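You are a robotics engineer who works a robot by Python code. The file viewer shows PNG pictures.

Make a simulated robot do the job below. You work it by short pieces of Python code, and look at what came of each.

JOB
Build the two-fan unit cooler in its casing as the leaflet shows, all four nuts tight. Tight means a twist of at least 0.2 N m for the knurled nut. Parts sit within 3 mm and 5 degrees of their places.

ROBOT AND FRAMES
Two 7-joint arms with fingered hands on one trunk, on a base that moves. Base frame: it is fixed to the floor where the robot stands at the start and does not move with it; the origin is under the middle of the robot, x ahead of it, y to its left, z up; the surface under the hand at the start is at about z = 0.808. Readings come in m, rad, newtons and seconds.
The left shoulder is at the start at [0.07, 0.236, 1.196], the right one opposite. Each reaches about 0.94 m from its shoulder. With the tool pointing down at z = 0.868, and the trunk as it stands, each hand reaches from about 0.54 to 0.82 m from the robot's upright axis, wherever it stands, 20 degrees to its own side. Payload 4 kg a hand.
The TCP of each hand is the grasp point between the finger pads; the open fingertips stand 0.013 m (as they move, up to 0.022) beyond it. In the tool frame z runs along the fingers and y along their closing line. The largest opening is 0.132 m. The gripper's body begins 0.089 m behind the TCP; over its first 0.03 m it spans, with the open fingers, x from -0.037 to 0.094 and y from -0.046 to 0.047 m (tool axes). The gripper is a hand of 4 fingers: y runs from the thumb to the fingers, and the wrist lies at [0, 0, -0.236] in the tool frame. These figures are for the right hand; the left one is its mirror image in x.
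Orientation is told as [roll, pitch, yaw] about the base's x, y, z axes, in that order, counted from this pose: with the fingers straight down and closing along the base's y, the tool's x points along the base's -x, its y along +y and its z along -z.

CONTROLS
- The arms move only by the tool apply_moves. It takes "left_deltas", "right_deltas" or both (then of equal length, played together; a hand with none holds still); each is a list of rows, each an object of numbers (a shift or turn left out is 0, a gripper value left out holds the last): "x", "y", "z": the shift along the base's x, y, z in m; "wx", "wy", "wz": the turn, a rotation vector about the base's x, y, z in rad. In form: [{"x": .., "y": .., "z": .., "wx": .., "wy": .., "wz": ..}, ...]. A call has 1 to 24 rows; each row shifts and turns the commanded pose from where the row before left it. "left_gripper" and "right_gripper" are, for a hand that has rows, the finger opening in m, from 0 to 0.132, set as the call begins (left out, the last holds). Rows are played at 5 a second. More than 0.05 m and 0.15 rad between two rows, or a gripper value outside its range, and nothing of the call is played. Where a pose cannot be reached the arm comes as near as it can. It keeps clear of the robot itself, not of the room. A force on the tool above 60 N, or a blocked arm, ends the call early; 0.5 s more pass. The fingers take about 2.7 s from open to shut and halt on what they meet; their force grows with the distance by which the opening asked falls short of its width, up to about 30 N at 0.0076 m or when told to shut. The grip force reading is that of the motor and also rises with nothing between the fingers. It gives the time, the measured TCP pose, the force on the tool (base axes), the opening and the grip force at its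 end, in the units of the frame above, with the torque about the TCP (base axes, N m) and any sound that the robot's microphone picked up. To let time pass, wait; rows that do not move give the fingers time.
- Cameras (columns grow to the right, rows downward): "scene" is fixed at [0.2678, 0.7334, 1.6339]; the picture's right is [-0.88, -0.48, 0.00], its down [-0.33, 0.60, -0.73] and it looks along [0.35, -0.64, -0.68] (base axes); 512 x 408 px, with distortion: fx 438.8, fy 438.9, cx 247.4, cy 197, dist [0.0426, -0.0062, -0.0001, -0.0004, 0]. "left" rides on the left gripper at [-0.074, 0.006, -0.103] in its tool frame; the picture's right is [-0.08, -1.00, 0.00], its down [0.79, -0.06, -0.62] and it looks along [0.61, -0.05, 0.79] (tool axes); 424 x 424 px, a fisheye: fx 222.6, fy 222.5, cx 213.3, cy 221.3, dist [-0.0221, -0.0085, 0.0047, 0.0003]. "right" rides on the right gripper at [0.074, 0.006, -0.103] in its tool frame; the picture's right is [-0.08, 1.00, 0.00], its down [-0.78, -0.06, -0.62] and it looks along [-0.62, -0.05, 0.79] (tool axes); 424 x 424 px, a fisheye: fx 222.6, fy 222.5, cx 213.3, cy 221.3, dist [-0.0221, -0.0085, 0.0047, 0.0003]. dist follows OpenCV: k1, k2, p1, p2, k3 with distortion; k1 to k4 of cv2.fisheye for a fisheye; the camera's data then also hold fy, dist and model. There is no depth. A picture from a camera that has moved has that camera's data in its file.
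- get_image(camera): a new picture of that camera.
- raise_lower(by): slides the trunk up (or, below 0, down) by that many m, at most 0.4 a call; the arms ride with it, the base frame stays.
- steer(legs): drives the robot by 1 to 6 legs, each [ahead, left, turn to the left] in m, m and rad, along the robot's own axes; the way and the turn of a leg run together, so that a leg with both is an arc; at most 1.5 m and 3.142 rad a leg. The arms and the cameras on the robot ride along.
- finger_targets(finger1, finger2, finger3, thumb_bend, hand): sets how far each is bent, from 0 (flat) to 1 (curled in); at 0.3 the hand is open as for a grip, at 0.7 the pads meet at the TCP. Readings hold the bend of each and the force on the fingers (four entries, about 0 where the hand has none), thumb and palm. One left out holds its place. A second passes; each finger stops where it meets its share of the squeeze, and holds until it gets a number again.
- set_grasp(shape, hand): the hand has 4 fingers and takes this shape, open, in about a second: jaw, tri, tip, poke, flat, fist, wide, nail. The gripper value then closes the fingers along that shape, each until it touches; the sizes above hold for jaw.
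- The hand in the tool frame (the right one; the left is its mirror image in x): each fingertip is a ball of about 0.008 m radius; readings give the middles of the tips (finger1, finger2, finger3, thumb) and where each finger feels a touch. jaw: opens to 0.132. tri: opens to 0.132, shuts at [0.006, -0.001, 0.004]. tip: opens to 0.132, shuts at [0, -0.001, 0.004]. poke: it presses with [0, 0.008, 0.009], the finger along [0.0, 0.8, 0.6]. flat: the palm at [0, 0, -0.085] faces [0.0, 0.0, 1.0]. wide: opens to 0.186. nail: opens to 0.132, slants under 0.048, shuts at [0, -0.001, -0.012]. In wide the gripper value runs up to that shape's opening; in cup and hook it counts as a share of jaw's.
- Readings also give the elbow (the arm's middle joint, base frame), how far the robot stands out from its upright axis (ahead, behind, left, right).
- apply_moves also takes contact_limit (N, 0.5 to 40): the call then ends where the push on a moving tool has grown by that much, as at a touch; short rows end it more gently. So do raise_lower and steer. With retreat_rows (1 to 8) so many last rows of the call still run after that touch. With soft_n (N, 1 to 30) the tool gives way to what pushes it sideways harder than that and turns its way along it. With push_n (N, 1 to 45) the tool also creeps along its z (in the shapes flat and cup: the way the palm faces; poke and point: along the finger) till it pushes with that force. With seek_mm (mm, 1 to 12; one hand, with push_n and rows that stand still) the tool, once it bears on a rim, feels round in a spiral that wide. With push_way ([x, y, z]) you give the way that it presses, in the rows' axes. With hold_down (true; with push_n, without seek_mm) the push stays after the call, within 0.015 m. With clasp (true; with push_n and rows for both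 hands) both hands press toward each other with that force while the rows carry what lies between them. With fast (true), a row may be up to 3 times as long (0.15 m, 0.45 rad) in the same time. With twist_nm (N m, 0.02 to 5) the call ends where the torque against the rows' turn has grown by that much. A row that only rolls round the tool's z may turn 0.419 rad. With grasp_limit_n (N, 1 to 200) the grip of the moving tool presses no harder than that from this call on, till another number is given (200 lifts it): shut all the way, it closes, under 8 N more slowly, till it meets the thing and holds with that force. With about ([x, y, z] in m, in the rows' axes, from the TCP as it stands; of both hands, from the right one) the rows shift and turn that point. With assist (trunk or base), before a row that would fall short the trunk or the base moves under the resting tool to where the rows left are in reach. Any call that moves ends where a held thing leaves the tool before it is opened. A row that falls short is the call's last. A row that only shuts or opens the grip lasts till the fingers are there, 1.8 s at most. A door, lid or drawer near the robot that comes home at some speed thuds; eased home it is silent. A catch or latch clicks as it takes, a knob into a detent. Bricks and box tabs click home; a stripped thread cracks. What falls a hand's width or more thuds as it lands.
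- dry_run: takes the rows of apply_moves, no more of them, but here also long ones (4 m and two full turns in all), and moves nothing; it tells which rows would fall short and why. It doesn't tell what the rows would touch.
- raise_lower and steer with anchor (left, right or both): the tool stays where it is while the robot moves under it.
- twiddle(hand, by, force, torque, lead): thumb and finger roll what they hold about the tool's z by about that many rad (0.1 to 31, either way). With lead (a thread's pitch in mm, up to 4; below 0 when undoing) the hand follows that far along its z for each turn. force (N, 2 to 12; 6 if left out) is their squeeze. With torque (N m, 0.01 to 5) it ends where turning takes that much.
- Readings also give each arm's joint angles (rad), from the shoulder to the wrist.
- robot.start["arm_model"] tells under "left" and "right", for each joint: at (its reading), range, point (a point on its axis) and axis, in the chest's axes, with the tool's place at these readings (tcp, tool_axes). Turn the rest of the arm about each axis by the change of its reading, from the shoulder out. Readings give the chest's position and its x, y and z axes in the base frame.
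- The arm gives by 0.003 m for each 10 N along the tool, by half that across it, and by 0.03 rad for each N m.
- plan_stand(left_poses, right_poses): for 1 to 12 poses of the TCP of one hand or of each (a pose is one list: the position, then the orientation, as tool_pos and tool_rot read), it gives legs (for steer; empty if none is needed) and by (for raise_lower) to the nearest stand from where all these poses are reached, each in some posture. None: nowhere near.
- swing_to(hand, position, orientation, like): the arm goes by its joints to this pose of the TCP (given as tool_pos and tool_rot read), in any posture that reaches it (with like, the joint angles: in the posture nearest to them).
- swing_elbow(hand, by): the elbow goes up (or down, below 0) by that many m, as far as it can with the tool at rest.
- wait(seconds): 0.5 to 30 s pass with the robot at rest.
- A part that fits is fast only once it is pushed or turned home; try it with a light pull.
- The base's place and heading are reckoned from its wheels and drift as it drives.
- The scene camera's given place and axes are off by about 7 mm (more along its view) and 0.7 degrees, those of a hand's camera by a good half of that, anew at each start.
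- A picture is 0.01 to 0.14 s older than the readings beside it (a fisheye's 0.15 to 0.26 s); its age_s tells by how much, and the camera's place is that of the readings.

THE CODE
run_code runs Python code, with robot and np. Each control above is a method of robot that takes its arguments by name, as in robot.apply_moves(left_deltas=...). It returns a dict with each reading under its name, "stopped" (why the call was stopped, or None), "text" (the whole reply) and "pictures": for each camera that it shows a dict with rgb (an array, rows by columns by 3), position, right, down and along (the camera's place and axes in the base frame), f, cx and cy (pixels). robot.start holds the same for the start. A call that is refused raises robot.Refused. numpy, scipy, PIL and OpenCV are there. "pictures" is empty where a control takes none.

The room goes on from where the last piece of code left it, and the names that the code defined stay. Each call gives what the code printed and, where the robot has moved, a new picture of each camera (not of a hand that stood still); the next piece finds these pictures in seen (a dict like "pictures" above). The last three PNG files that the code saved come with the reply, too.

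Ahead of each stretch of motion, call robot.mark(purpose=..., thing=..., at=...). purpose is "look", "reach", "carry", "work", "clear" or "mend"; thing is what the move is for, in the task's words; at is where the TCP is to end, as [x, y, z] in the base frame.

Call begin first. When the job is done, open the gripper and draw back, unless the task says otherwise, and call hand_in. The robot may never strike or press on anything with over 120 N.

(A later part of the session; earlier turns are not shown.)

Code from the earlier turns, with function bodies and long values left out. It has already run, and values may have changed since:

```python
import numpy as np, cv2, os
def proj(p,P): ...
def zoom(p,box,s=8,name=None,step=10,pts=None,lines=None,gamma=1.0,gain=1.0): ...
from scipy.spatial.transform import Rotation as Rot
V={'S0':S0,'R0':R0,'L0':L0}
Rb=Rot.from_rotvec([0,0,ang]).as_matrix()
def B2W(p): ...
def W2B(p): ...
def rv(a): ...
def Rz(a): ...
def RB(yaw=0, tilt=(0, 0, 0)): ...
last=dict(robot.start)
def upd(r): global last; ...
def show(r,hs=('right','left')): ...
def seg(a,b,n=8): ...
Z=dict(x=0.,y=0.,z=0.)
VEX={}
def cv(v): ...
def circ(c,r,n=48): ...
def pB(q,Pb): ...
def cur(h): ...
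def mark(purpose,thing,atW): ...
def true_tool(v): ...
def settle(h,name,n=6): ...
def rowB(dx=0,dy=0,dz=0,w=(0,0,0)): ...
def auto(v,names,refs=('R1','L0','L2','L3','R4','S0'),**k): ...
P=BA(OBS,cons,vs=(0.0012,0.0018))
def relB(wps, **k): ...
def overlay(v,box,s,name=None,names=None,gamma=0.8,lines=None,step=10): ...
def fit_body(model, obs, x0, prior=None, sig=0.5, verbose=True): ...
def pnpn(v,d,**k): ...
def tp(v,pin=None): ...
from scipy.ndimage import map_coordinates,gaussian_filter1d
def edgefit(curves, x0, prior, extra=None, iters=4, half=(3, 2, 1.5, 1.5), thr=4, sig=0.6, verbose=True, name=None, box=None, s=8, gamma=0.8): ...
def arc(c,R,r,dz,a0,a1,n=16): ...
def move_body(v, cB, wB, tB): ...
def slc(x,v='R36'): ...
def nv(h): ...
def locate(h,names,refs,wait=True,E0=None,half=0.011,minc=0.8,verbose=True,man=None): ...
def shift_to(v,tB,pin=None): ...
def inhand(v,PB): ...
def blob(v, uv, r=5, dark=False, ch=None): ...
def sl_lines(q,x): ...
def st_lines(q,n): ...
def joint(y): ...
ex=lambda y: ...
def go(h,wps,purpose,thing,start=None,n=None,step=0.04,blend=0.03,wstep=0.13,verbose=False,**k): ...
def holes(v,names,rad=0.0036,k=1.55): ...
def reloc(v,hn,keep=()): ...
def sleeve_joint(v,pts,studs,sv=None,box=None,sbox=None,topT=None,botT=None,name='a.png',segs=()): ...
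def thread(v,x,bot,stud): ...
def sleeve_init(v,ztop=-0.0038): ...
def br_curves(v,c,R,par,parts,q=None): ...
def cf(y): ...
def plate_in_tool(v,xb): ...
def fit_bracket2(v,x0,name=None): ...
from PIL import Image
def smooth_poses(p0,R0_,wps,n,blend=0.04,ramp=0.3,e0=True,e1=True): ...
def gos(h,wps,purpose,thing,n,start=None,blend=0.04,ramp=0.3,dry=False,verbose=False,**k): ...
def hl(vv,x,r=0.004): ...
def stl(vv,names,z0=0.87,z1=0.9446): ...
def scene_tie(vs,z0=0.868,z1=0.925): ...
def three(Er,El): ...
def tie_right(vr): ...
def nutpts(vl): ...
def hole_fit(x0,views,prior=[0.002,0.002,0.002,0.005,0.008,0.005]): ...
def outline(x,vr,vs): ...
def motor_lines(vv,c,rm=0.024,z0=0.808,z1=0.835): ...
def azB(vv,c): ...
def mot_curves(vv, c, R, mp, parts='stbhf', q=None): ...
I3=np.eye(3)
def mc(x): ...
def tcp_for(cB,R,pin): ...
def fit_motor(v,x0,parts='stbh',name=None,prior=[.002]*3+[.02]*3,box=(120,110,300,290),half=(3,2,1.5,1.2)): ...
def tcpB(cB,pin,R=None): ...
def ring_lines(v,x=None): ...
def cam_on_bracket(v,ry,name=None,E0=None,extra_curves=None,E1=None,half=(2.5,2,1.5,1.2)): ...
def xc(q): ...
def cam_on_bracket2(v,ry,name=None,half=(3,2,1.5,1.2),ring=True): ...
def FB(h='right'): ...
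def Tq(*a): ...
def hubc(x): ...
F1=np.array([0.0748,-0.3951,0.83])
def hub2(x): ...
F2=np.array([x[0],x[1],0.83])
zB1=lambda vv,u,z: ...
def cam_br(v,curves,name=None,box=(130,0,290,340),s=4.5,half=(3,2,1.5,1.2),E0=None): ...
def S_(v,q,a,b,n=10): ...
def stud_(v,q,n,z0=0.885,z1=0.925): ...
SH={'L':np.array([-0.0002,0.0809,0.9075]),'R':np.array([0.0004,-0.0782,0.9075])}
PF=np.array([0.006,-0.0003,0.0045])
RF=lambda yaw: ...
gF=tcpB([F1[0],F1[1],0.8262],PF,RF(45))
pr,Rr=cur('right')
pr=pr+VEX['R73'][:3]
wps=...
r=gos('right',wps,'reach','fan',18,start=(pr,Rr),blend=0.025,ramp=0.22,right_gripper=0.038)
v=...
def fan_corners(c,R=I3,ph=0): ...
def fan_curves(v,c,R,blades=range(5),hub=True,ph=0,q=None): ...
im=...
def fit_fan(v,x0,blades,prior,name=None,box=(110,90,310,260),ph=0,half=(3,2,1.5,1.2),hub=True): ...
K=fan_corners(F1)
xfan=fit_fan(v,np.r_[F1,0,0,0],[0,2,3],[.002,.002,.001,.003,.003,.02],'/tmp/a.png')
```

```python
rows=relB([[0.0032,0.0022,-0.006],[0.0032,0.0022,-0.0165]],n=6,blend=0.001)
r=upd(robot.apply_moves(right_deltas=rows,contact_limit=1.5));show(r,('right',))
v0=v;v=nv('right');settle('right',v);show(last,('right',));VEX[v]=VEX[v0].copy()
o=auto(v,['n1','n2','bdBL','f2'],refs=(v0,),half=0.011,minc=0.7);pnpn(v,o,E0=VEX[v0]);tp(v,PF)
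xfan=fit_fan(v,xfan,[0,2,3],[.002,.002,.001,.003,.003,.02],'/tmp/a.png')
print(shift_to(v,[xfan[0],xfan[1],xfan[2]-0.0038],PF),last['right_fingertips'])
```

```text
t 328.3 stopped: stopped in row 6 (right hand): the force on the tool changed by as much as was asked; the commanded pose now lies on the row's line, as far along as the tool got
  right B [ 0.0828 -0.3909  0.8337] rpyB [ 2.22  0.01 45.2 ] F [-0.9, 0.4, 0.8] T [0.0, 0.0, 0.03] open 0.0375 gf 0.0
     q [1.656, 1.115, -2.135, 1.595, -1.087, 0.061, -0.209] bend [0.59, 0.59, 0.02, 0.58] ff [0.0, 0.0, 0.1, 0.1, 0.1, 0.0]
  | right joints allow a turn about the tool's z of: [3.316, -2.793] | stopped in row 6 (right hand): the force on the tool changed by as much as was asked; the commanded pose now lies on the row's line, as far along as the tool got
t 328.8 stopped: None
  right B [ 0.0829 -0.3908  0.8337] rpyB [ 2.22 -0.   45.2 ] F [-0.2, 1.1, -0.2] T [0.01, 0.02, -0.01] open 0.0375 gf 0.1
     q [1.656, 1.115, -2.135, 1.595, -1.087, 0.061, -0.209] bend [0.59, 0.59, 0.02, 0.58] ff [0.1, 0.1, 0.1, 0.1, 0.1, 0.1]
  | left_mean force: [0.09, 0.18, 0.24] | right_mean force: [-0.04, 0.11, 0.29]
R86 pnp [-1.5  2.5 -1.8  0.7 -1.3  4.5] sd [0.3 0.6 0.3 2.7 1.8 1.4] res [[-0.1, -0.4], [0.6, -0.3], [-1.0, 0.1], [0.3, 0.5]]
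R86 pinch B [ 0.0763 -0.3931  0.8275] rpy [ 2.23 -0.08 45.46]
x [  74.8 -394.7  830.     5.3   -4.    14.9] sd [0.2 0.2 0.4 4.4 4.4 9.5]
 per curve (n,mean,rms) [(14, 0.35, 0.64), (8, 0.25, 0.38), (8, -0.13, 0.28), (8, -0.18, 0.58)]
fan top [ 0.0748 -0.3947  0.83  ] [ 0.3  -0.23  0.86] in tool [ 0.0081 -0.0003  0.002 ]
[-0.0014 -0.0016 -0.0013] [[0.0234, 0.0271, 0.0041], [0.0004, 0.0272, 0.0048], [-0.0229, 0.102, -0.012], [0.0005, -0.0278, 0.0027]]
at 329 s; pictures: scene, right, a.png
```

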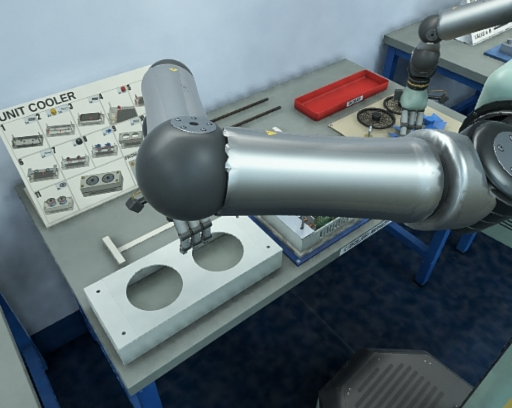

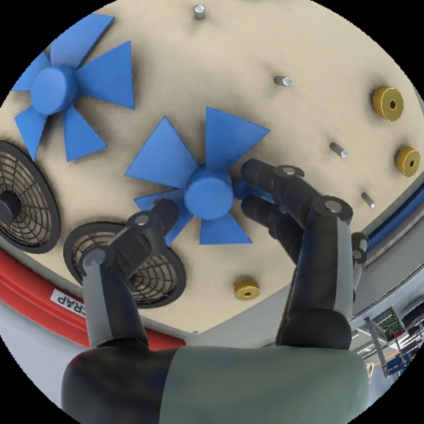

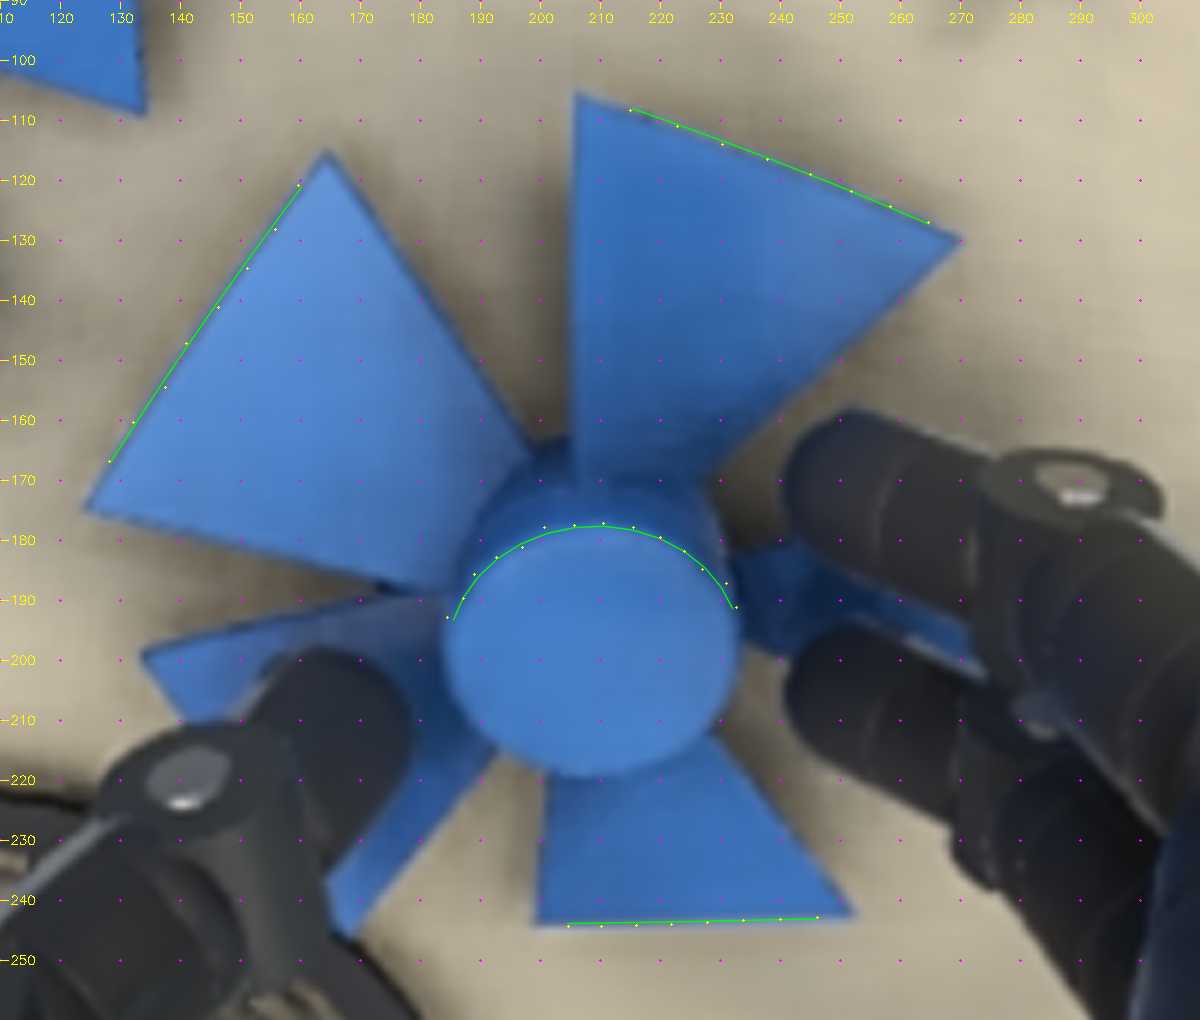

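```python
r=upd(robot.apply_moves(right_deltas=[rowB(dx=-0.0011,dy=-0.0012,dz=-0.0004),rowB(dz=-0.0009),Z,Z,Z],right_gripper=0.0,grasp_limit_n=15));show(r,('right',))
upd(robot.wait(seconds=0.5))
v0=v;v=nv('right');settle('right',v);show(last,('right',));VEX[v]=VEX[v0].copy()
o=auto(v,['n1','n2','bdBL','f2'],refs=(v0,),half=0.011,minc=0.7);pnpn(v,o,E0=VEX[v0]);tp(v,PF)
xfan=fit_fan(v,xfan,[0,2,3],[.002,.002,.002,.02,.02,.04],'/tmp/a.png')
print(last['right_fingertips'])
```

```text
t 330.2 stopped: None
  right B [ 0.0797 -0.392   0.8331] rpyB [ 2.1  -0.01 45.19] F [-0.3, -0.8, 2.4] T [-0.04, -0.01, 0.0] open 0.0192 gf 14.5
     q [1.653, 1.119, -2.135, 1.595, -1.086, 0.059, -0.213] bend [0.67, 0.63, 0.02, 0.63] ff [2.3, 2.7, 0.0, 0.0, 6.4, 0.1]
  | left_mean force: [0.13, 0.24, -0.03] | right_mean force: [0.65, -0.23, 2.98] | right_touch: [[0.0176, 0.009, 0.006], [0.0034, 0.0129, 0.0055], -, [0.0001, -0.0172, 0.0072]] | right joints allow a turn about the tool's z of: [3.316, -2.793]
t 331.2 stopped: None
  right B [ 0.0815 -0.3916  0.8324] rpyB [ 2.11  0.05 45.31] F [0.2, 0.0, 1.1] T [-0.02, -0.02, 0.01] open 0.0196 gf 15.3
     q [1.653, 1.119, -2.136, 1.595, -1.084, 0.061, -0.215] bend [0.68, 0.64, 0.19, 0.63] ff [7.1, 6.6, 0.0, 0.0, 14.9, 0.0]
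  | left_mean force: [-0.46, -0.31, 0.27] | right_mean force: [0.24, -0.3, 1.07] | right_touch: [[0.0192, 0.0083, 0.0046], [0.0015, 0.013, 0.0065], -, [0.0011, -0.0131, 0.0035]]
R87 pnp [-1.3  1.4 -1.8  1.5 -1.1  3.2] sd [0.3 0.6 0.3 2.6 1.8 1.3] res [[-0.0, -0.3], [0.4, -0.1], [-1.0, 0.1], [0.3, 0.3]]
R87 pinch B [ 0.0755 -0.3948  0.8262] rpy [ 2.16 -0.04 45.49]
x [  76.4 -394.7  826.    21.8   12.2    1.9] sd [ 0.3  0.2  0.6 14.4 15.4 15.8]
 per curve (n,mean,rms) [(12, -0.03, 0.39), (4, -0.17, 0.59), (5, 0.14, 0.6), (6, -0.18, 0.83)]
fan top [ 0.0764 -0.3947  0.826 ] [1.25 0.7  0.11] in tool [ 0.0053 -0.0008  0.0046]
[[0.0229, 0.0117, 0.0046], [0.0002, 0.0186, 0.0044], [-0.0228, 0.0836, 0.0014], [0.0004, -0.0196, 0.003]]
at 331 s; pictures: scene, right, a.png
```

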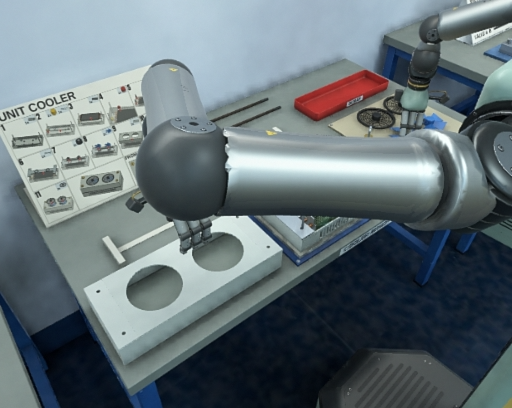

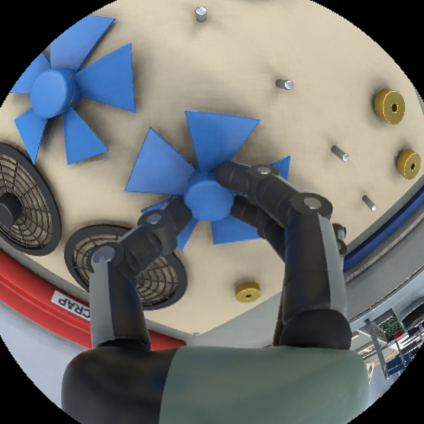

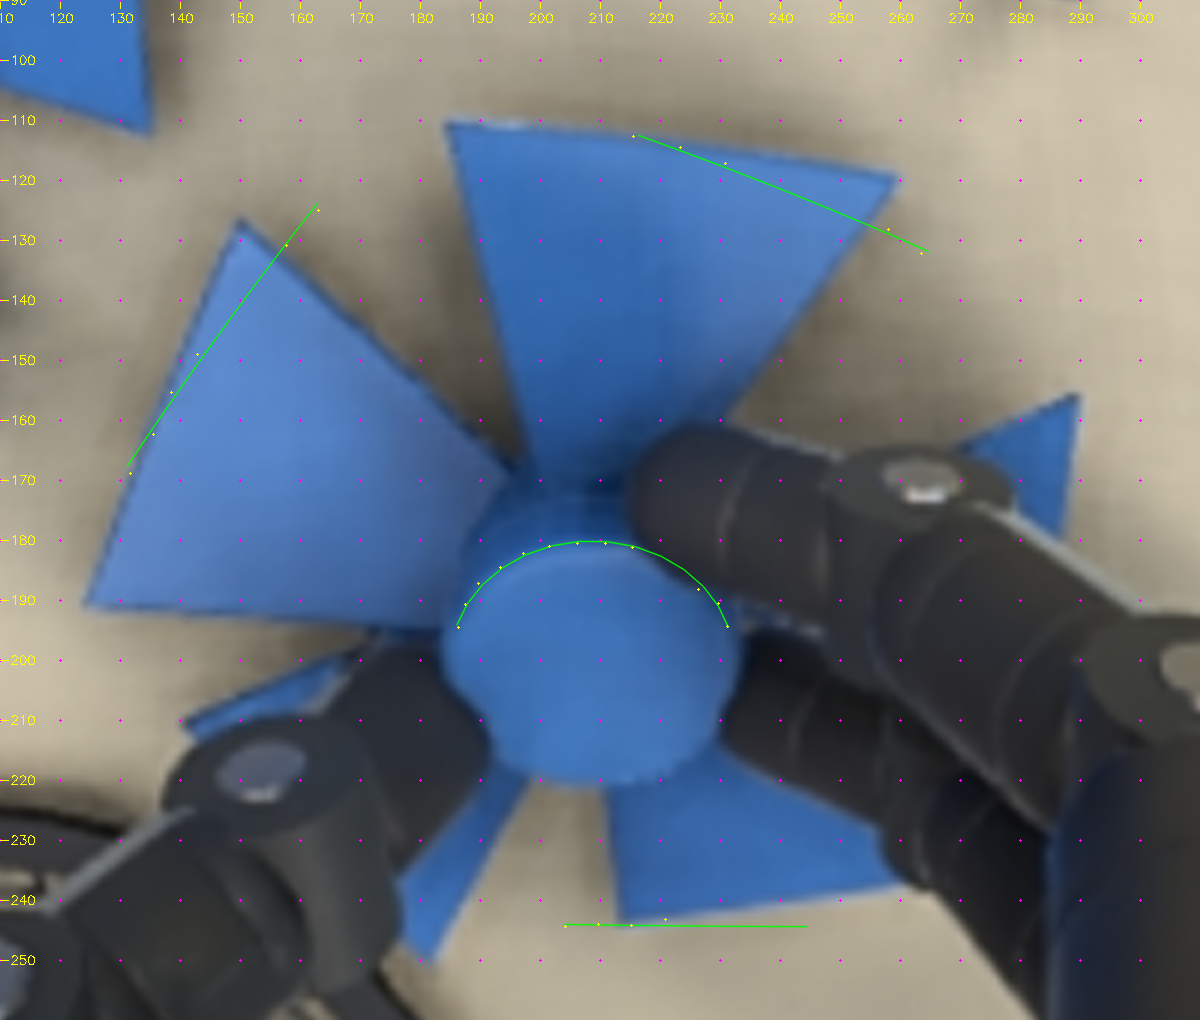

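```python
KM={i:k for i,k in enumerate(fan_corners(np.zeros(3)))}
obs=[(v,5,(260,119)),(v,6,(184,110)),(v,7,(150,126)),(v,8,(123.5,191.5)),(v,9,(140,211)),(v,0,(181.5,251)),(v,1,(213.5,244.5)),(v,4,(290,155.5))]
xq=fit_body(KM,obs,np.r_[F1,0,0,0.24],prior=[.003,.003,.003,.05,.05,.1])
def axis_deg(x): a=rv(x[3:])[:,2];return np.degrees([-a[1],a[0]]).round(2)
print('tilt about X,Y',axis_deg(xq),'in tool',inhand(v,xq[:3]).round(4))
def fan_curves2(v,c,R,blades,rad=(),q=None,hub=(-70,0)):
    q=cv(v) if q is None else q;K=fan_corners(c,R);o=[];d=R.T@(W2B(q['position'])-c);a=np.degrees(np.arctan2(d[1],d[0]))
    o+=[(v,pB(q,arc(c,R,0.0143,-0.0002,a+hub[0],a+hub[1],10))),(v,pB(q,arc(c,R,0.0146,-0.0004,a+150,a+210,8)))]
    for k in blades:
        lo,hi=K[(2*k+1)%10],K[(2*k+2)%10];o.append((v,pB(q,seg(lo+(hi-lo)*.12,lo+(hi-lo)*.88,8))))
    return o
R_=rv(xq[3:]);zoom(V[v],(110,90,310,260),6,'/tmp/a.png',pts=pB(cv(v),fan_corners(xq[:3],R_)),lines=[pB(cv(v),arc(xq[:3],R_,0.0143,0,0,360,40))])
# the same fit on the picture before the grip, as a check of the model
obs0=[('R86',5,(271,130)),('R86',6,(206,105)),('R86',7,(164.5,114.5)),('R86',8,(123.3,175.3)),('R86',9,(133,199)),('R86',0,(168,247)),('R86',1,(198.5,244.5)),('R86',2,(253,243))]
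x0_=fit_body(KM,obs0,np.r_[F1,0,0,0],prior=[.003,.003,.003,.05,.05,.1]);print(axis_deg(x0_))
```

```text
pos [ 0.0744 -0.3962  0.831 ] deg [ 0.03  2.08 13.07] sd mm [0.2 0.2 0.4] deg [0.47 0.35 0.16] 
 res [[0.3, 0.3], [-0.1, -0.2], [-0.2, 0.1], [0.2, -0.0], [-0.1, -0.3], [0.5, 0.4], [-0.4, -0.1], [-0.2, -0.2]]
tilt about X,Y [-0.21  2.07] in tool [ 0.0077 -0.0003 -0.0003]
pos [ 0.0748 -0.3947  0.8306] deg [-0.21 -0.58  1.11] sd mm [0.2 0.2 0.4] deg [0.4  0.44 0.15] 
 res [[-0.0, 0.0], [-0.2, 0.2], [0.3, -0.1], [-0.0, -0.0], [-0.5, -0.1], [0.0, -0.1], [0.1, -0.0], [0.3, -0.0]]
[-0.2  -0.58]
at 331 s; pictures: a.png
```

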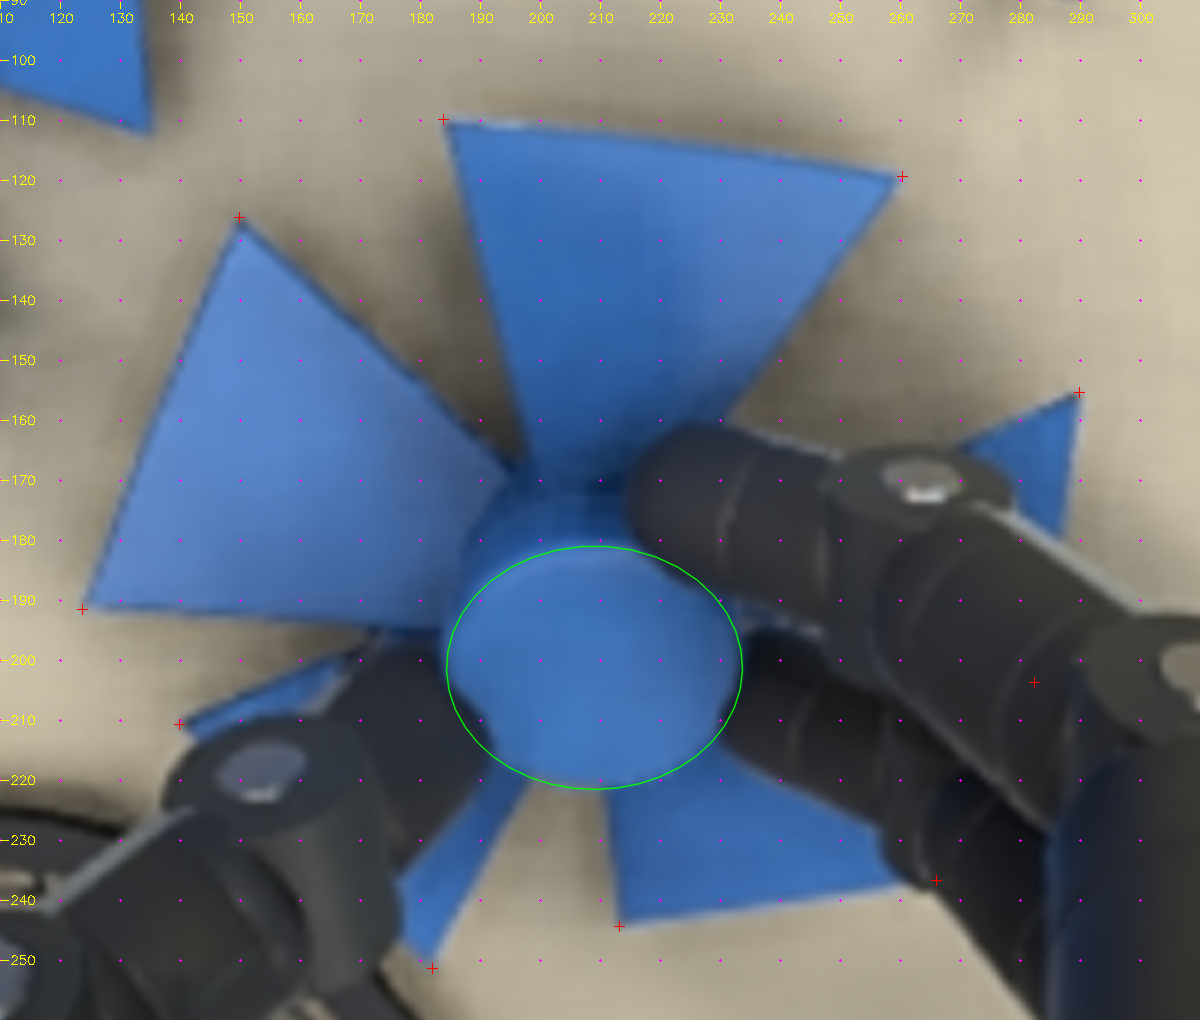

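```python
def place_pose(v,x,tB,dyaw,frac=1.0,bias=(0,0)):
    # tool pose that stands the held thing (pose x) upright at tB, turned by dyaw (deg)
    a=rv(x[3:])[:,2];w=np.cross(a,[0,0,1])+np.radians([bias[0],bias[1],0]);Rt=Rz(np.radians(dyaw))@rv(w*frac)
    return move_body(v,x[:3],Rot.from_matrix(Rt).as_rotvec(),tB)
vg=v;xg=xq.copy();pr,Rr=true_tool(v)
wps=[(pr+[0,0,0.04],Rr),place_pose(v,xq,[0.05,-0.30,0.975],15,1,(0,-0.3)),place_pose(v,xq,[0.0,-0.12,0.988],40,1,(0,-0.3)),place_pose(v,xq,[-0.001,0.081,0.975],44.5,1,(0,-0.3)),place_pose(v,xq,[-0.001,0.081,0.940],44.5,1,(0,-0.3))]
rows=gos('right',wps,'carry','fan',23,start=(pr,Rr),blend=0.025,ramp=0.2,verbose=True,dry=True)
```

```text
(23, np.float64(0.031), np.float64(0.072))
[[ 0.08  -0.39   0.836]
 [ 0.08  -0.39   0.851]
 [ 0.078 -0.385  0.872]
 [ 0.074 -0.369  0.894]
 [ 0.068 -0.348  0.916]
 [ 0.063 -0.327  0.939]
 [ 0.057 -0.306  0.961]
 [ 0.05  -0.281  0.974]
 [ 0.041 -0.252  0.978]
 [ 0.033 -0.223  0.98 ]
 [ 0.024 -0.193  0.982]
 [ 0.015 -0.163  0.984]
 [ 0.007 -0.134  0.986]
 [ 0.001 -0.103  0.987]
 [-0.    -0.073  0.985]
 [-0.    -0.042  0.983]
 [-0.001 -0.011  0.981]
 [-0.001  0.02   0.979]
 [-0.001  0.051  0.977]
 [-0.001  0.077  0.973]
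 [-0.001  0.088  0.96 ]
 [-0.001  0.089  0.945]
 [-0.001  0.089  0.94 ]]
every row is in reach
right fingertips at the last pose, as now bent (base frame): [[0.499, -0.081, 0.936], [0.502, -0.057, 0.937], [0.452, -0.009, 0.942], [0.538, -0.073, 0.939]]
at 331 s; pictures: scene
```

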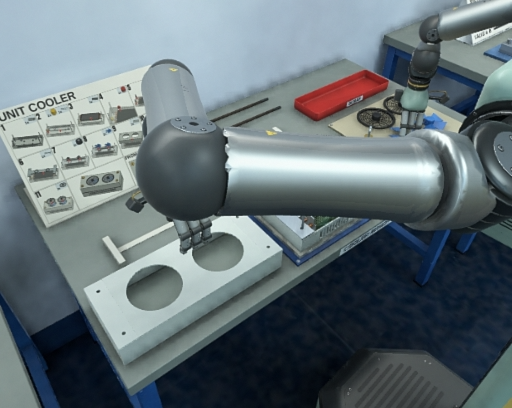

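```python
r=gos('right',wps,'carry','fan',23,start=(pr,Rr),blend=0.025,ramp=0.2)
v0=v;v=nv('right');settle('right',v);show(last,('right',));VEX[v]=VEX['R73'].copy()
def carry_pose(v0,x,v1):
    p0_,R0_=true_tool(v0);p1_,R1_=true_tool(v1);D=R1_@R0_.T
    return np.r_[W2B(p1_+D@(B2W(x[:3])-p0_)),Rot.from_matrix(Rb.T@D@Rb@rv(x[3:])).as_rotvec()]
xq=carry_pose(vg,xg,v);print(xq.round(4),axis_deg(xq))
im=zoom(V[v],(100,0,330,340),4.5,'/tmp/a.png',pts=pB(cv(v),np.vstack([fan_corners(xq[:3],rv(xq[3:])),SH['L'][None],SH['R'][None]])),lines=ring_lines(v)[3::4]+[pB(cv(v),circ([0,y_,0.8917],0.0211)) for y_ in(0.0809,-0.0782)])
```

```text
(23, np.float64(0.031), np.float64(0.072))
t 336.8 stopped: None
  right B [0.0005 0.0884 0.9412] rpyB [ 0.57 -1.91 89.72] F [-0.2, 0.6, -1.3] T [-0.01, 0.01, 0.01] open 0.0182 gf 15.3
     q [1.812, 0.099, -1.939, 1.775, -1.154, 0.166, 0.206] bend [0.68, 0.64, 0.19, 0.63] ff [7.6, 8.5, 0.1, 0.1, 13.9, 0.0]
  | right_touch: [[0.0194, 0.0076, 0.0054], [0.0022, 0.0126, 0.0055], -, [0.0026, -0.0122, 0.0043]] | right joints allow a turn about the tool's z of: [2.793, -3.491]
t 337.3 stopped: None
  right B [0.0006 0.0885 0.9414] rpyB [ 0.56 -1.91 89.71] F [1.0, -0.7, 0.1] T [0.0, -0.03, -0.01] open 0.0182 gf 15.1
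     q [1.812, 0.099, -1.939, 1.775, -1.154, 0.166, 0.206] bend [0.68, 0.64, 0.19, 0.63] ff [7.6, 8.4, 0.0, 0.1, 14.0, 0.0]
  | left_mean force: [0.19, 0.22, 0.33] | right_mean force: [-0.47, -0.13, -0.27] | right_touch: [[0.0188, 0.0074, 0.0053], [0.0017, 0.0133, 0.0051], -, [0.0015, -0.0134, 0.0039]]
[-0.0008  0.0806  0.9398  0.0013 -0.0084  0.9993] [ 0.28 -0.37]
at 337 s; pictures: scene, right, a.png
```

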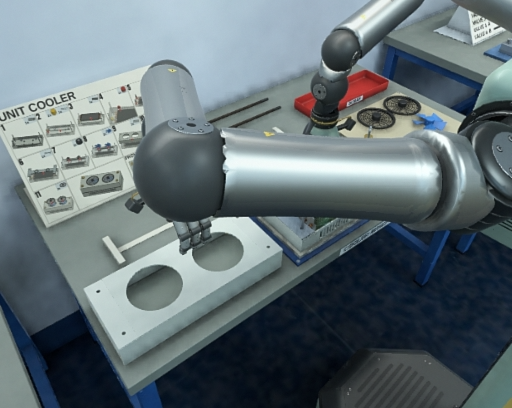

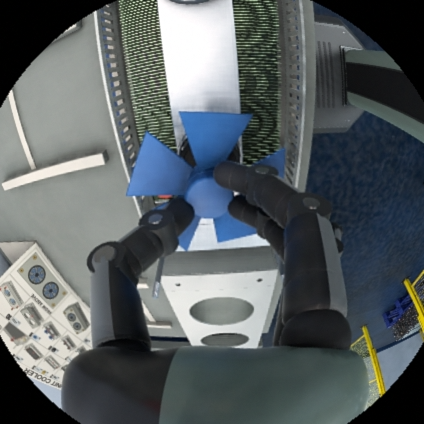

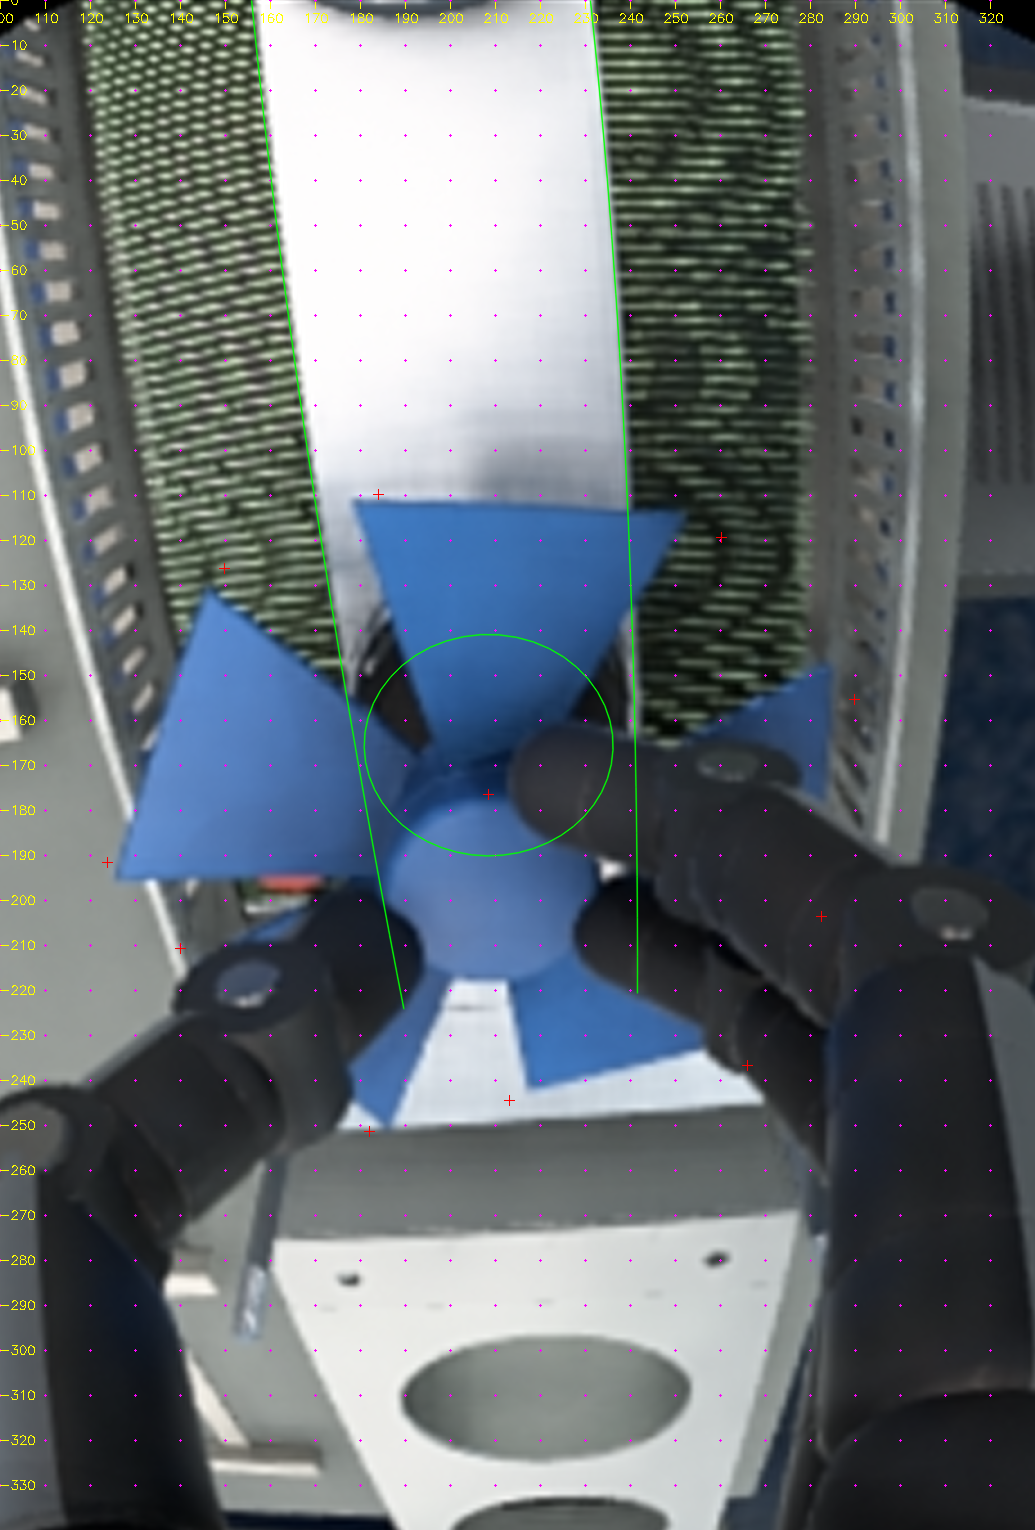

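```python
cam_br(v,lambda v,q:[S_(v,q,(s_*.0279,-0.045),(s_*.0279,0.03),14) for s_ in(1,-1)]+[S_(v,q,(-0.055,0.2005),(0.035,0.2005))]+stud_(v,q,'stBL',0.9,0.925),name='/tmp/b.png')
obs=[(v,5,(253,113.5)),(v,6,(178.3,111)),(v,7,(146,130)),(v,8,(125.5,196)),(v,0,(186.5,250.5)),(v,1,(217.5,242.3)),(v,4,(284.3,147))]
xq=fit_body(KM,obs,xq,prior=[.004,.004,.004,.08,.08,.15]);print('tilt about X,Y',axis_deg(xq),'in tool',inhand(v,xq[:3]).round(4))
R_=rv(xq[3:]);zoom(V[v],(110,90,310,260),6,'/tmp/a.png',pts=pB(cv(v),fan_corners(xq[:3],R_)),lines=[pB(cv(v),arc(xq[:3],R_,0.0143,0,0,360,40))],gamma=0.7)
print(last['right_fingertips'])
```

```text
x [-1.8 -0.7 -1.2 -1.  -1.3 -0.2] sd [0.7 0.9 0.5 2.5 2.8 1.6]
 per curve (n,mean,rms) [(14, -0.02, 0.12), (14, 0.01, 0.11), (10, -0.01, 0.19), (8, -0.15, 0.19), (8, 0.15, 0.26)]
pos [-0.0007  0.0794  0.9371] deg [-0.9  -3.12 61.18] sd mm [0.2 0.2 0.4] deg [0.52 0.53 0.19] 
 res [[-0.2, 0.9], [-0.3, -0.1], [0.1, -0.2], [-0.2, -0.2], [0.6, 0.5], [-0.3, -0.4], [0.3, -0.2]]
tilt about X,Y [ 0.78 -2.99] in tool [0.0078 0.0001 0.0028]
[[0.0228, 0.011, 0.0049], [-0.0004, 0.0178, 0.0058], [-0.0228, 0.0836, 0.0014], [0.0008, -0.0189, 0.0033]]
at 337 s; pictures: b.png, a.png
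```

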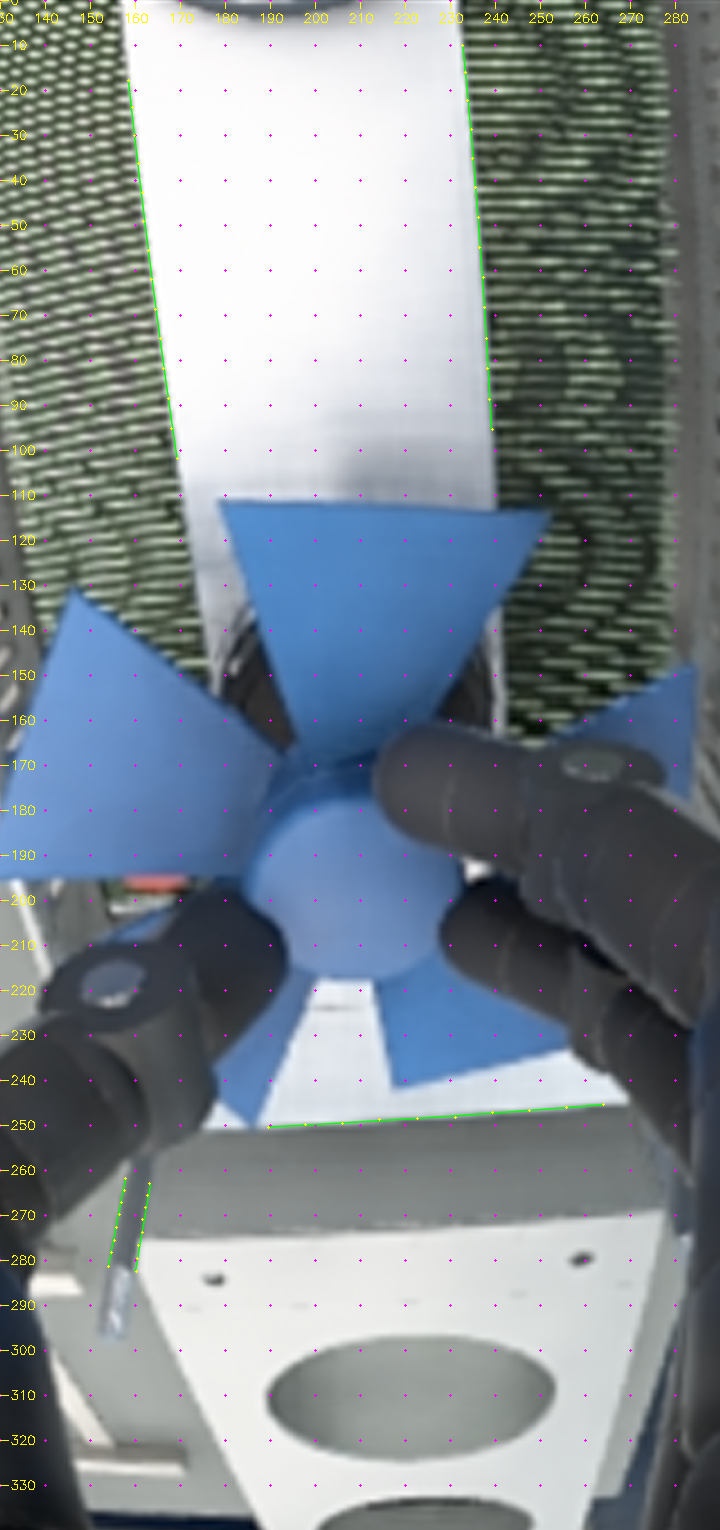

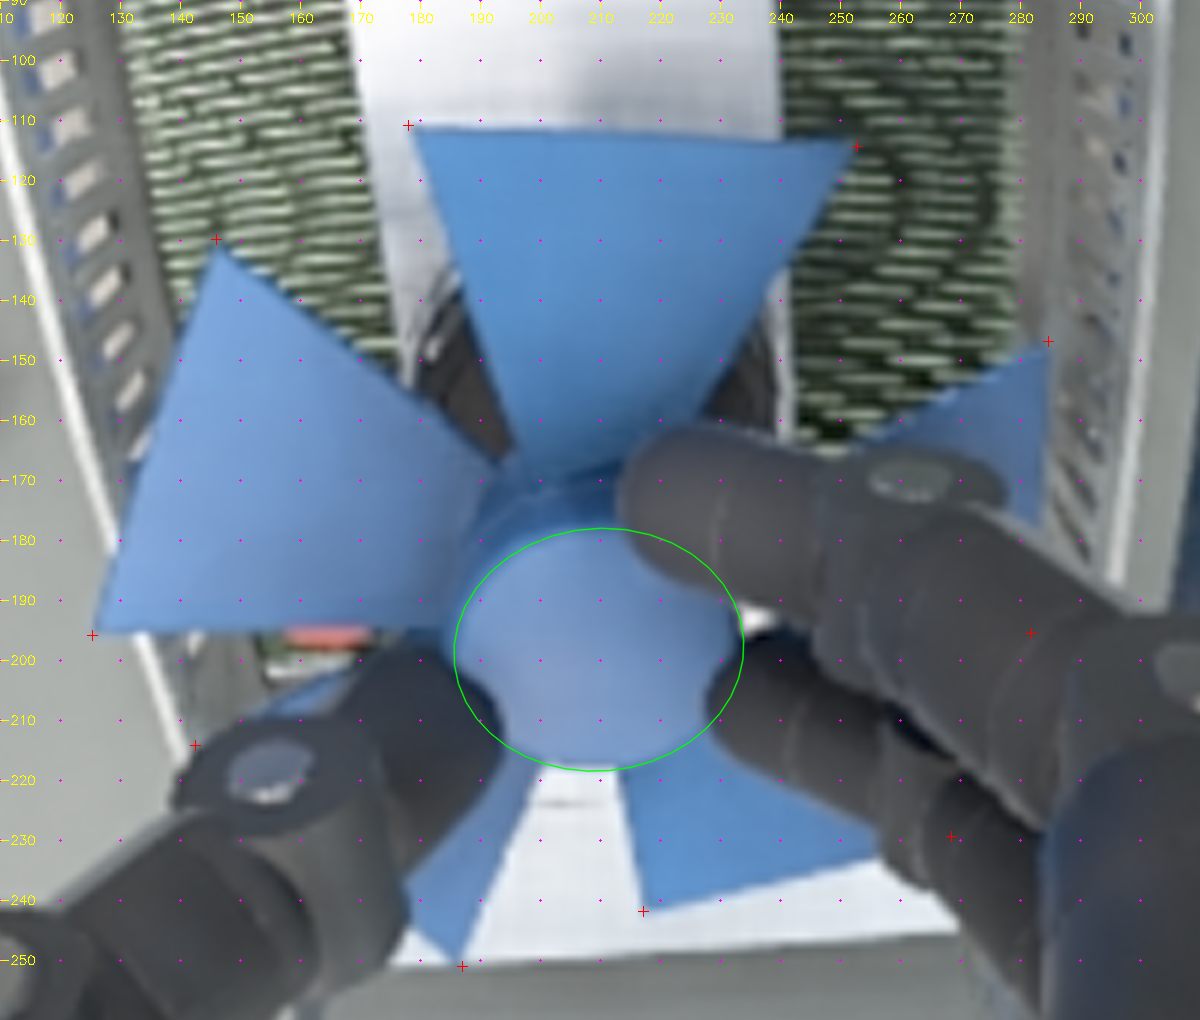

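```python
def mlines(v,c):
    q=cv(v);c=np.array([c[0],c[1],0.864]);return [pB(q,circ(c+[0,0,0.0236],0.0235)),pB(q,circ(c+[0,0,0.0277],0.0211)),(pB(q,circ(c+[0,0,0.008],0.0265)),1)]
a=zoom(V[v],(150,0,240,20),14,None,lines=mlines(v,SH['R']),gamma=0.7)
b=zoom(V[v],(165,120,255,175),14,None,lines=mlines(v,SH['L']),gamma=0.5)
Image.fromarray(np.vstack([a,zoom(V[v],(150,0,240,20),14,None,gamma=0.7),b])).save('/tmp/a.png')
for vv in('R73','R76','R84',v):
    for n in('chBR','chFR'):
        u=proj(cv(vv),P[n])[0]
        if 10<u[1]<345: b_=blob(vv,u,3.5,True);print(vv,n,np.round(np.array(b_)-u,2),zB1(vv,b_,0.863).round(4))
```

```text
R73 chBR [-0.49 -1.1 ] [0.0653 0.2737 0.863 ]
R73 chFR [-0.5  -0.82] [-0.0543  0.2742  0.863 ]
R76 chBR [-0.76 -1.41] [0.0654 0.2726 0.863 ]
R76 chFR [-1.07 -1.26] [-0.0533  0.2725  0.863 ]
R88 chBR [ 0.06 -0.99] [0.0647 0.2745 0.863 ]
R88 chFR [-0.19 -0.84] [-0.0548  0.2747  0.863 ]
at 337 s; pictures: a.png
```

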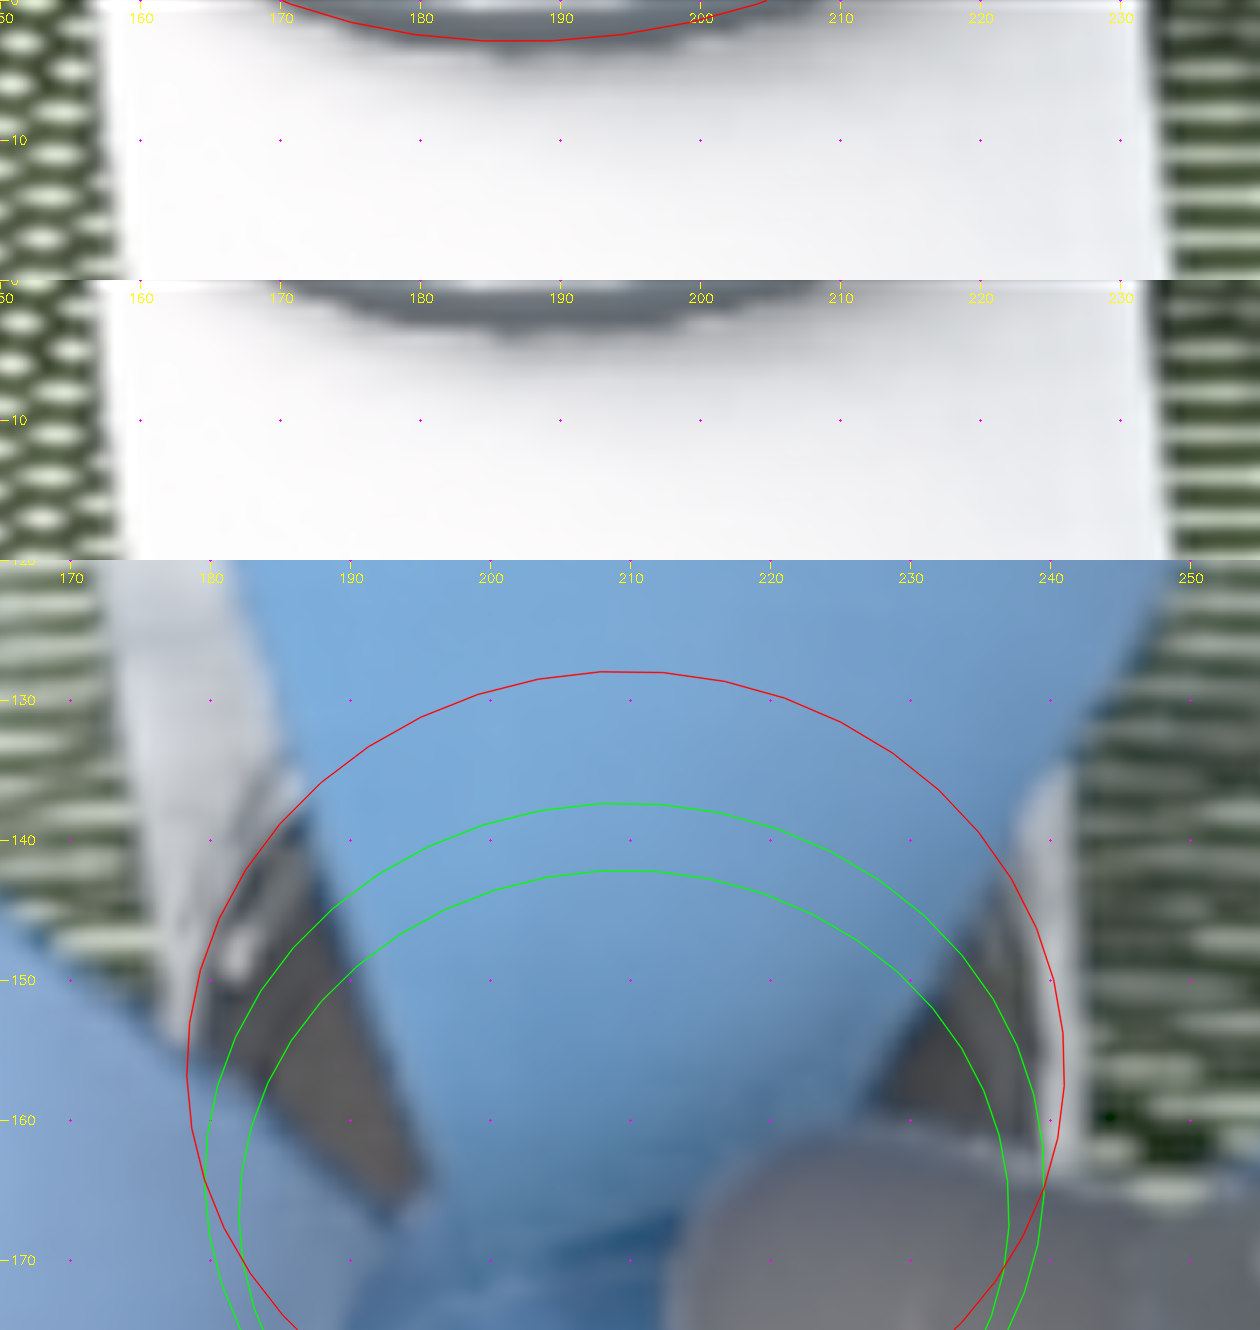

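```python
cam_br('R73',lambda v,q:[S_(v,q,(s_*.0279,-0.03),(s_*.0279,0.045),14) for s_ in(1,-1)]+[S_(v,q,(-0.05,0.2005),(0.05,0.2005)),S_(v,q,(0.033,0.16),(0.06,0.16),6)]+stud_(v,q,'stBL'))
def col_edge(vv,u0,u1,v0,v1,sign=1):
    g=np.asarray(V[vv]['rgb'],float).mean(2)[:,u0:u1].mean(1);t=np.arange(v0,v1,0.1);p=map_coordinates(g,[t],order=3,mode='nearest');d=sign*np.gradient(gaussian_filter1d(p,4));return t[d.argmax()]
for vv,u0,u1 in[('R73',182,190),(v,184,192)]:
    e=col_edge(vv,u0,u1,0.5,10);print(vv,e,zB1(vv,((u0+u1)/2,e),0.864).round(4))
for vv,u0,u1,a,b in[('R73',204,212,143,150),('R76',205,213,148,157),('R80',205,213,141,149),('R84',204,212,150,160)]:
    e=col_edge(vv,u0,u1,a,b,-1);e2=col_edge(vv,u0,u1,e+2,e+9,1);e3=col_edge(vv,u0,u1,e2,e2+5,-1);print(vv,'foot',e.round(1),zB1(vv,((u0+u1)/2,e),0.864).round(4),'band',zB1(vv,((u0+u1)/2,(e2+e3)/2),0.872).round(4))
Image.fromarray(np.vstack([zoom(V[k],(150,0,240,20),14,None,gamma=0.7) for k in('R73',v)])).save('/tmp/a.png')
```

```text
x [-1.7  0.8 -1.7 -0.5 -1.8 -0.2] sd [0.6 0.8 0.4 2.2 2.7 1.5]
 per curve (n,mean,rms) [(14, 0.01, 0.13), (14, -0.0, 0.2), (10, -0.03, 0.19), (6, 0.07, 0.2), (8, -0.2, 0.26), (8, 0.21, 0.29)]
R73 1.9999999999999996 [ 0.0029 -0.0534  0.864 ]
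R88 3.7999999999999994 [ 0.0046 -0.0538  0.864 ]
R73 foot 146.9 [-0.0025  0.0524  0.864 ] band [-0.0025  0.0539  0.872 ]
R76 foot 150.4 [-0.0014  0.0509  0.864 ] band [-0.0012  0.0544  0.872 ]
R80 foot 145.1 [-0.0019 -0.1071  0.864 ] band [-0.0019 -0.1054  0.872 ]
R84 foot 150.9 [-0.002  -0.1098  0.864 ] band [-0.002  -0.1083  0.872 ]
at 337 s; pictures: a.png
```

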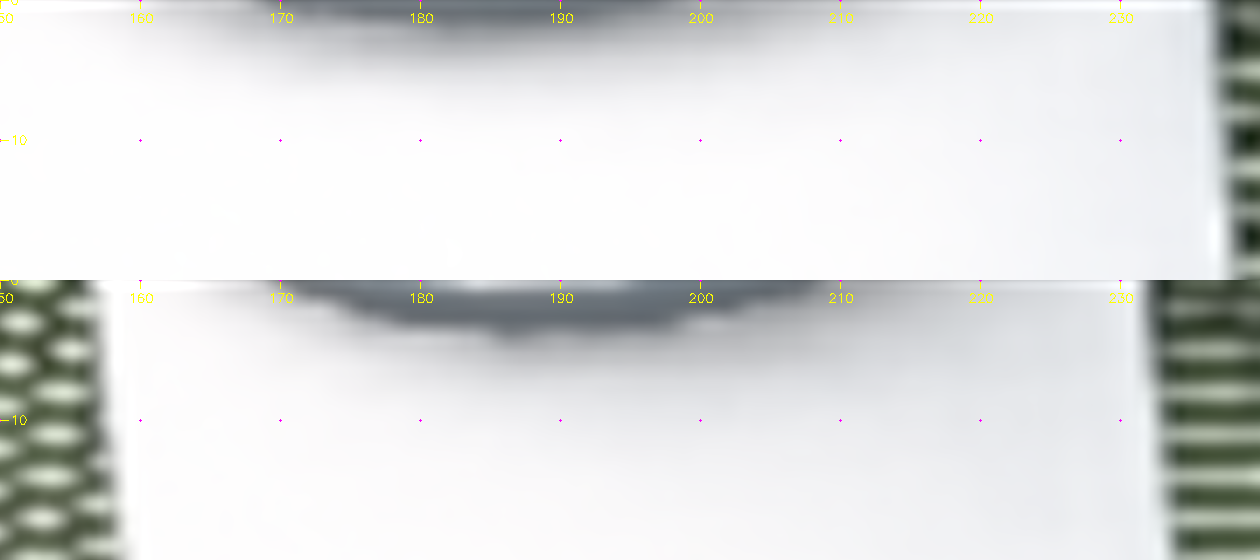

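```python
pr,Rr=true_tool(v);vg=v;xg=xq.copy()
wA=place_pose(v,xq,[-0.0002,0.0803,0.9335],0,1,(0,-0.3));wB=place_pose(v,xq,[-0.0002,0.0803,0.913],0,1,(0,-0.3))
r=go('right',[wA,wB],'carry','fan',start=(pr,Rr),n=9,step=0.003,wstep=0.02,blend=0.001,contact_limit=2.5)
v0=v;v=nv('right');settle('right',v);show(last,('right',));VEX[v]=VEX[v0].copy()
xq=carry_pose(vg,xg,v);print(xq.round(4),axis_deg(xq),FB())
cam_br(v,lambda v,q:[S_(v,q,(s_*.0279,-0.035),(s_*.0279,0.03),14) for s_ in(1,-1)]+[S_(v,q,(-0.05,0.2005),(0.035,0.2005))]+stud_(v,q,'stBL',0.9,0.925))
xq=carry_pose(vg,xg,v);print(xq.round(4),axis_deg(xq))
R_=rv(xq[3:]);zoom(V[v],(110,90,310,260),6,'/tmp/a.png',pts=pB(cv(v),fan_corners(xq[:3],R_)),lines=[pB(cv(v),arc(xq[:3],R_,0.0143,0,0,360,40))],gamma=0.7)
```

```text
(9, np.float64(0.0035), np.float64(0.024))
t 338.8 stopped: stopped in row 5 (right hand): the force on the tool changed by as much as was asked; the commanded pose now lies on the row's line, as far along as the tool got
  right B [0.0018 0.0875 0.9354] rpyB [ 3.02 -1.14 89.64] F [-0.5, -0.3, 0.5] T [0.01, 0.02, 0.03] open 0.0183 gf 14.9
     q [1.794, 0.091, -1.944, 1.726, -1.157, 0.213, 0.169] bend [0.68, 0.64, 0.19, 0.63] ff [7.8, 8.8, 0.1, 0.0, 14.4, 0.1]
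  | right_touch: [[0.0183, 0.0079, 0.0048], [0.0029, 0.013, 0.0049], -, [0.0018, -0.0131, 0.0039]] | right joints allow a turn about the tool's z of: [2.793, -3.491] | stopped in row 5 (right hand): the force on the tool changed by as much as was asked; the commanded pose now lies on the row's line, as far along as the tool got
t 339.3 stopped: None
  right B [0.0017 0.0877 0.9354] rpyB [ 3.01 -1.16 89.65] F [0.0, 0.7, -0.5] T [0.03, -0.01, -0.02] open 0.0183 gf 15.2
     q [1.794, 0.091, -1.944, 1.726, -1.157, 0.213, 0.169] bend [0.68, 0.64, 0.19, 0.63] ff [7.9, 8.8, 0.0, 0.0, 14.3, 0.0]
  | left_mean force: [0.31, 0.41, 0.18] | right_mean force: [0.28, -0.16, -0.21] | right_touch: [[0.0187, 0.0078, 0.0056], [0.0015, 0.0135, 0.0049], -, [0.0025, -0.0132, 0.0038]]
[ 0.0003  0.0786  0.9313 -0.0044 -0.0088  1.068 ] [ 0.04 -0.54] [ 0.32 -0.03 -0.21]
x [-2.1  0.1 -0.5  0.3 -1.6 -1.3] sd [0.7 1.  0.5 2.7 2.8 1.7]
 per curve (n,mean,rms) [(14, 0.03, 0.15), (14, -0.01, 0.12), (10, 0.03, 0.2), (8, -0.21, 0.29), (8, 0.17, 0.21)]
[-0.0002  0.0793  0.9321 -0.0031 -0.0093  1.0669] [ 0.12 -0.52]
at 339 s; pictures: scene, right, a.png
```

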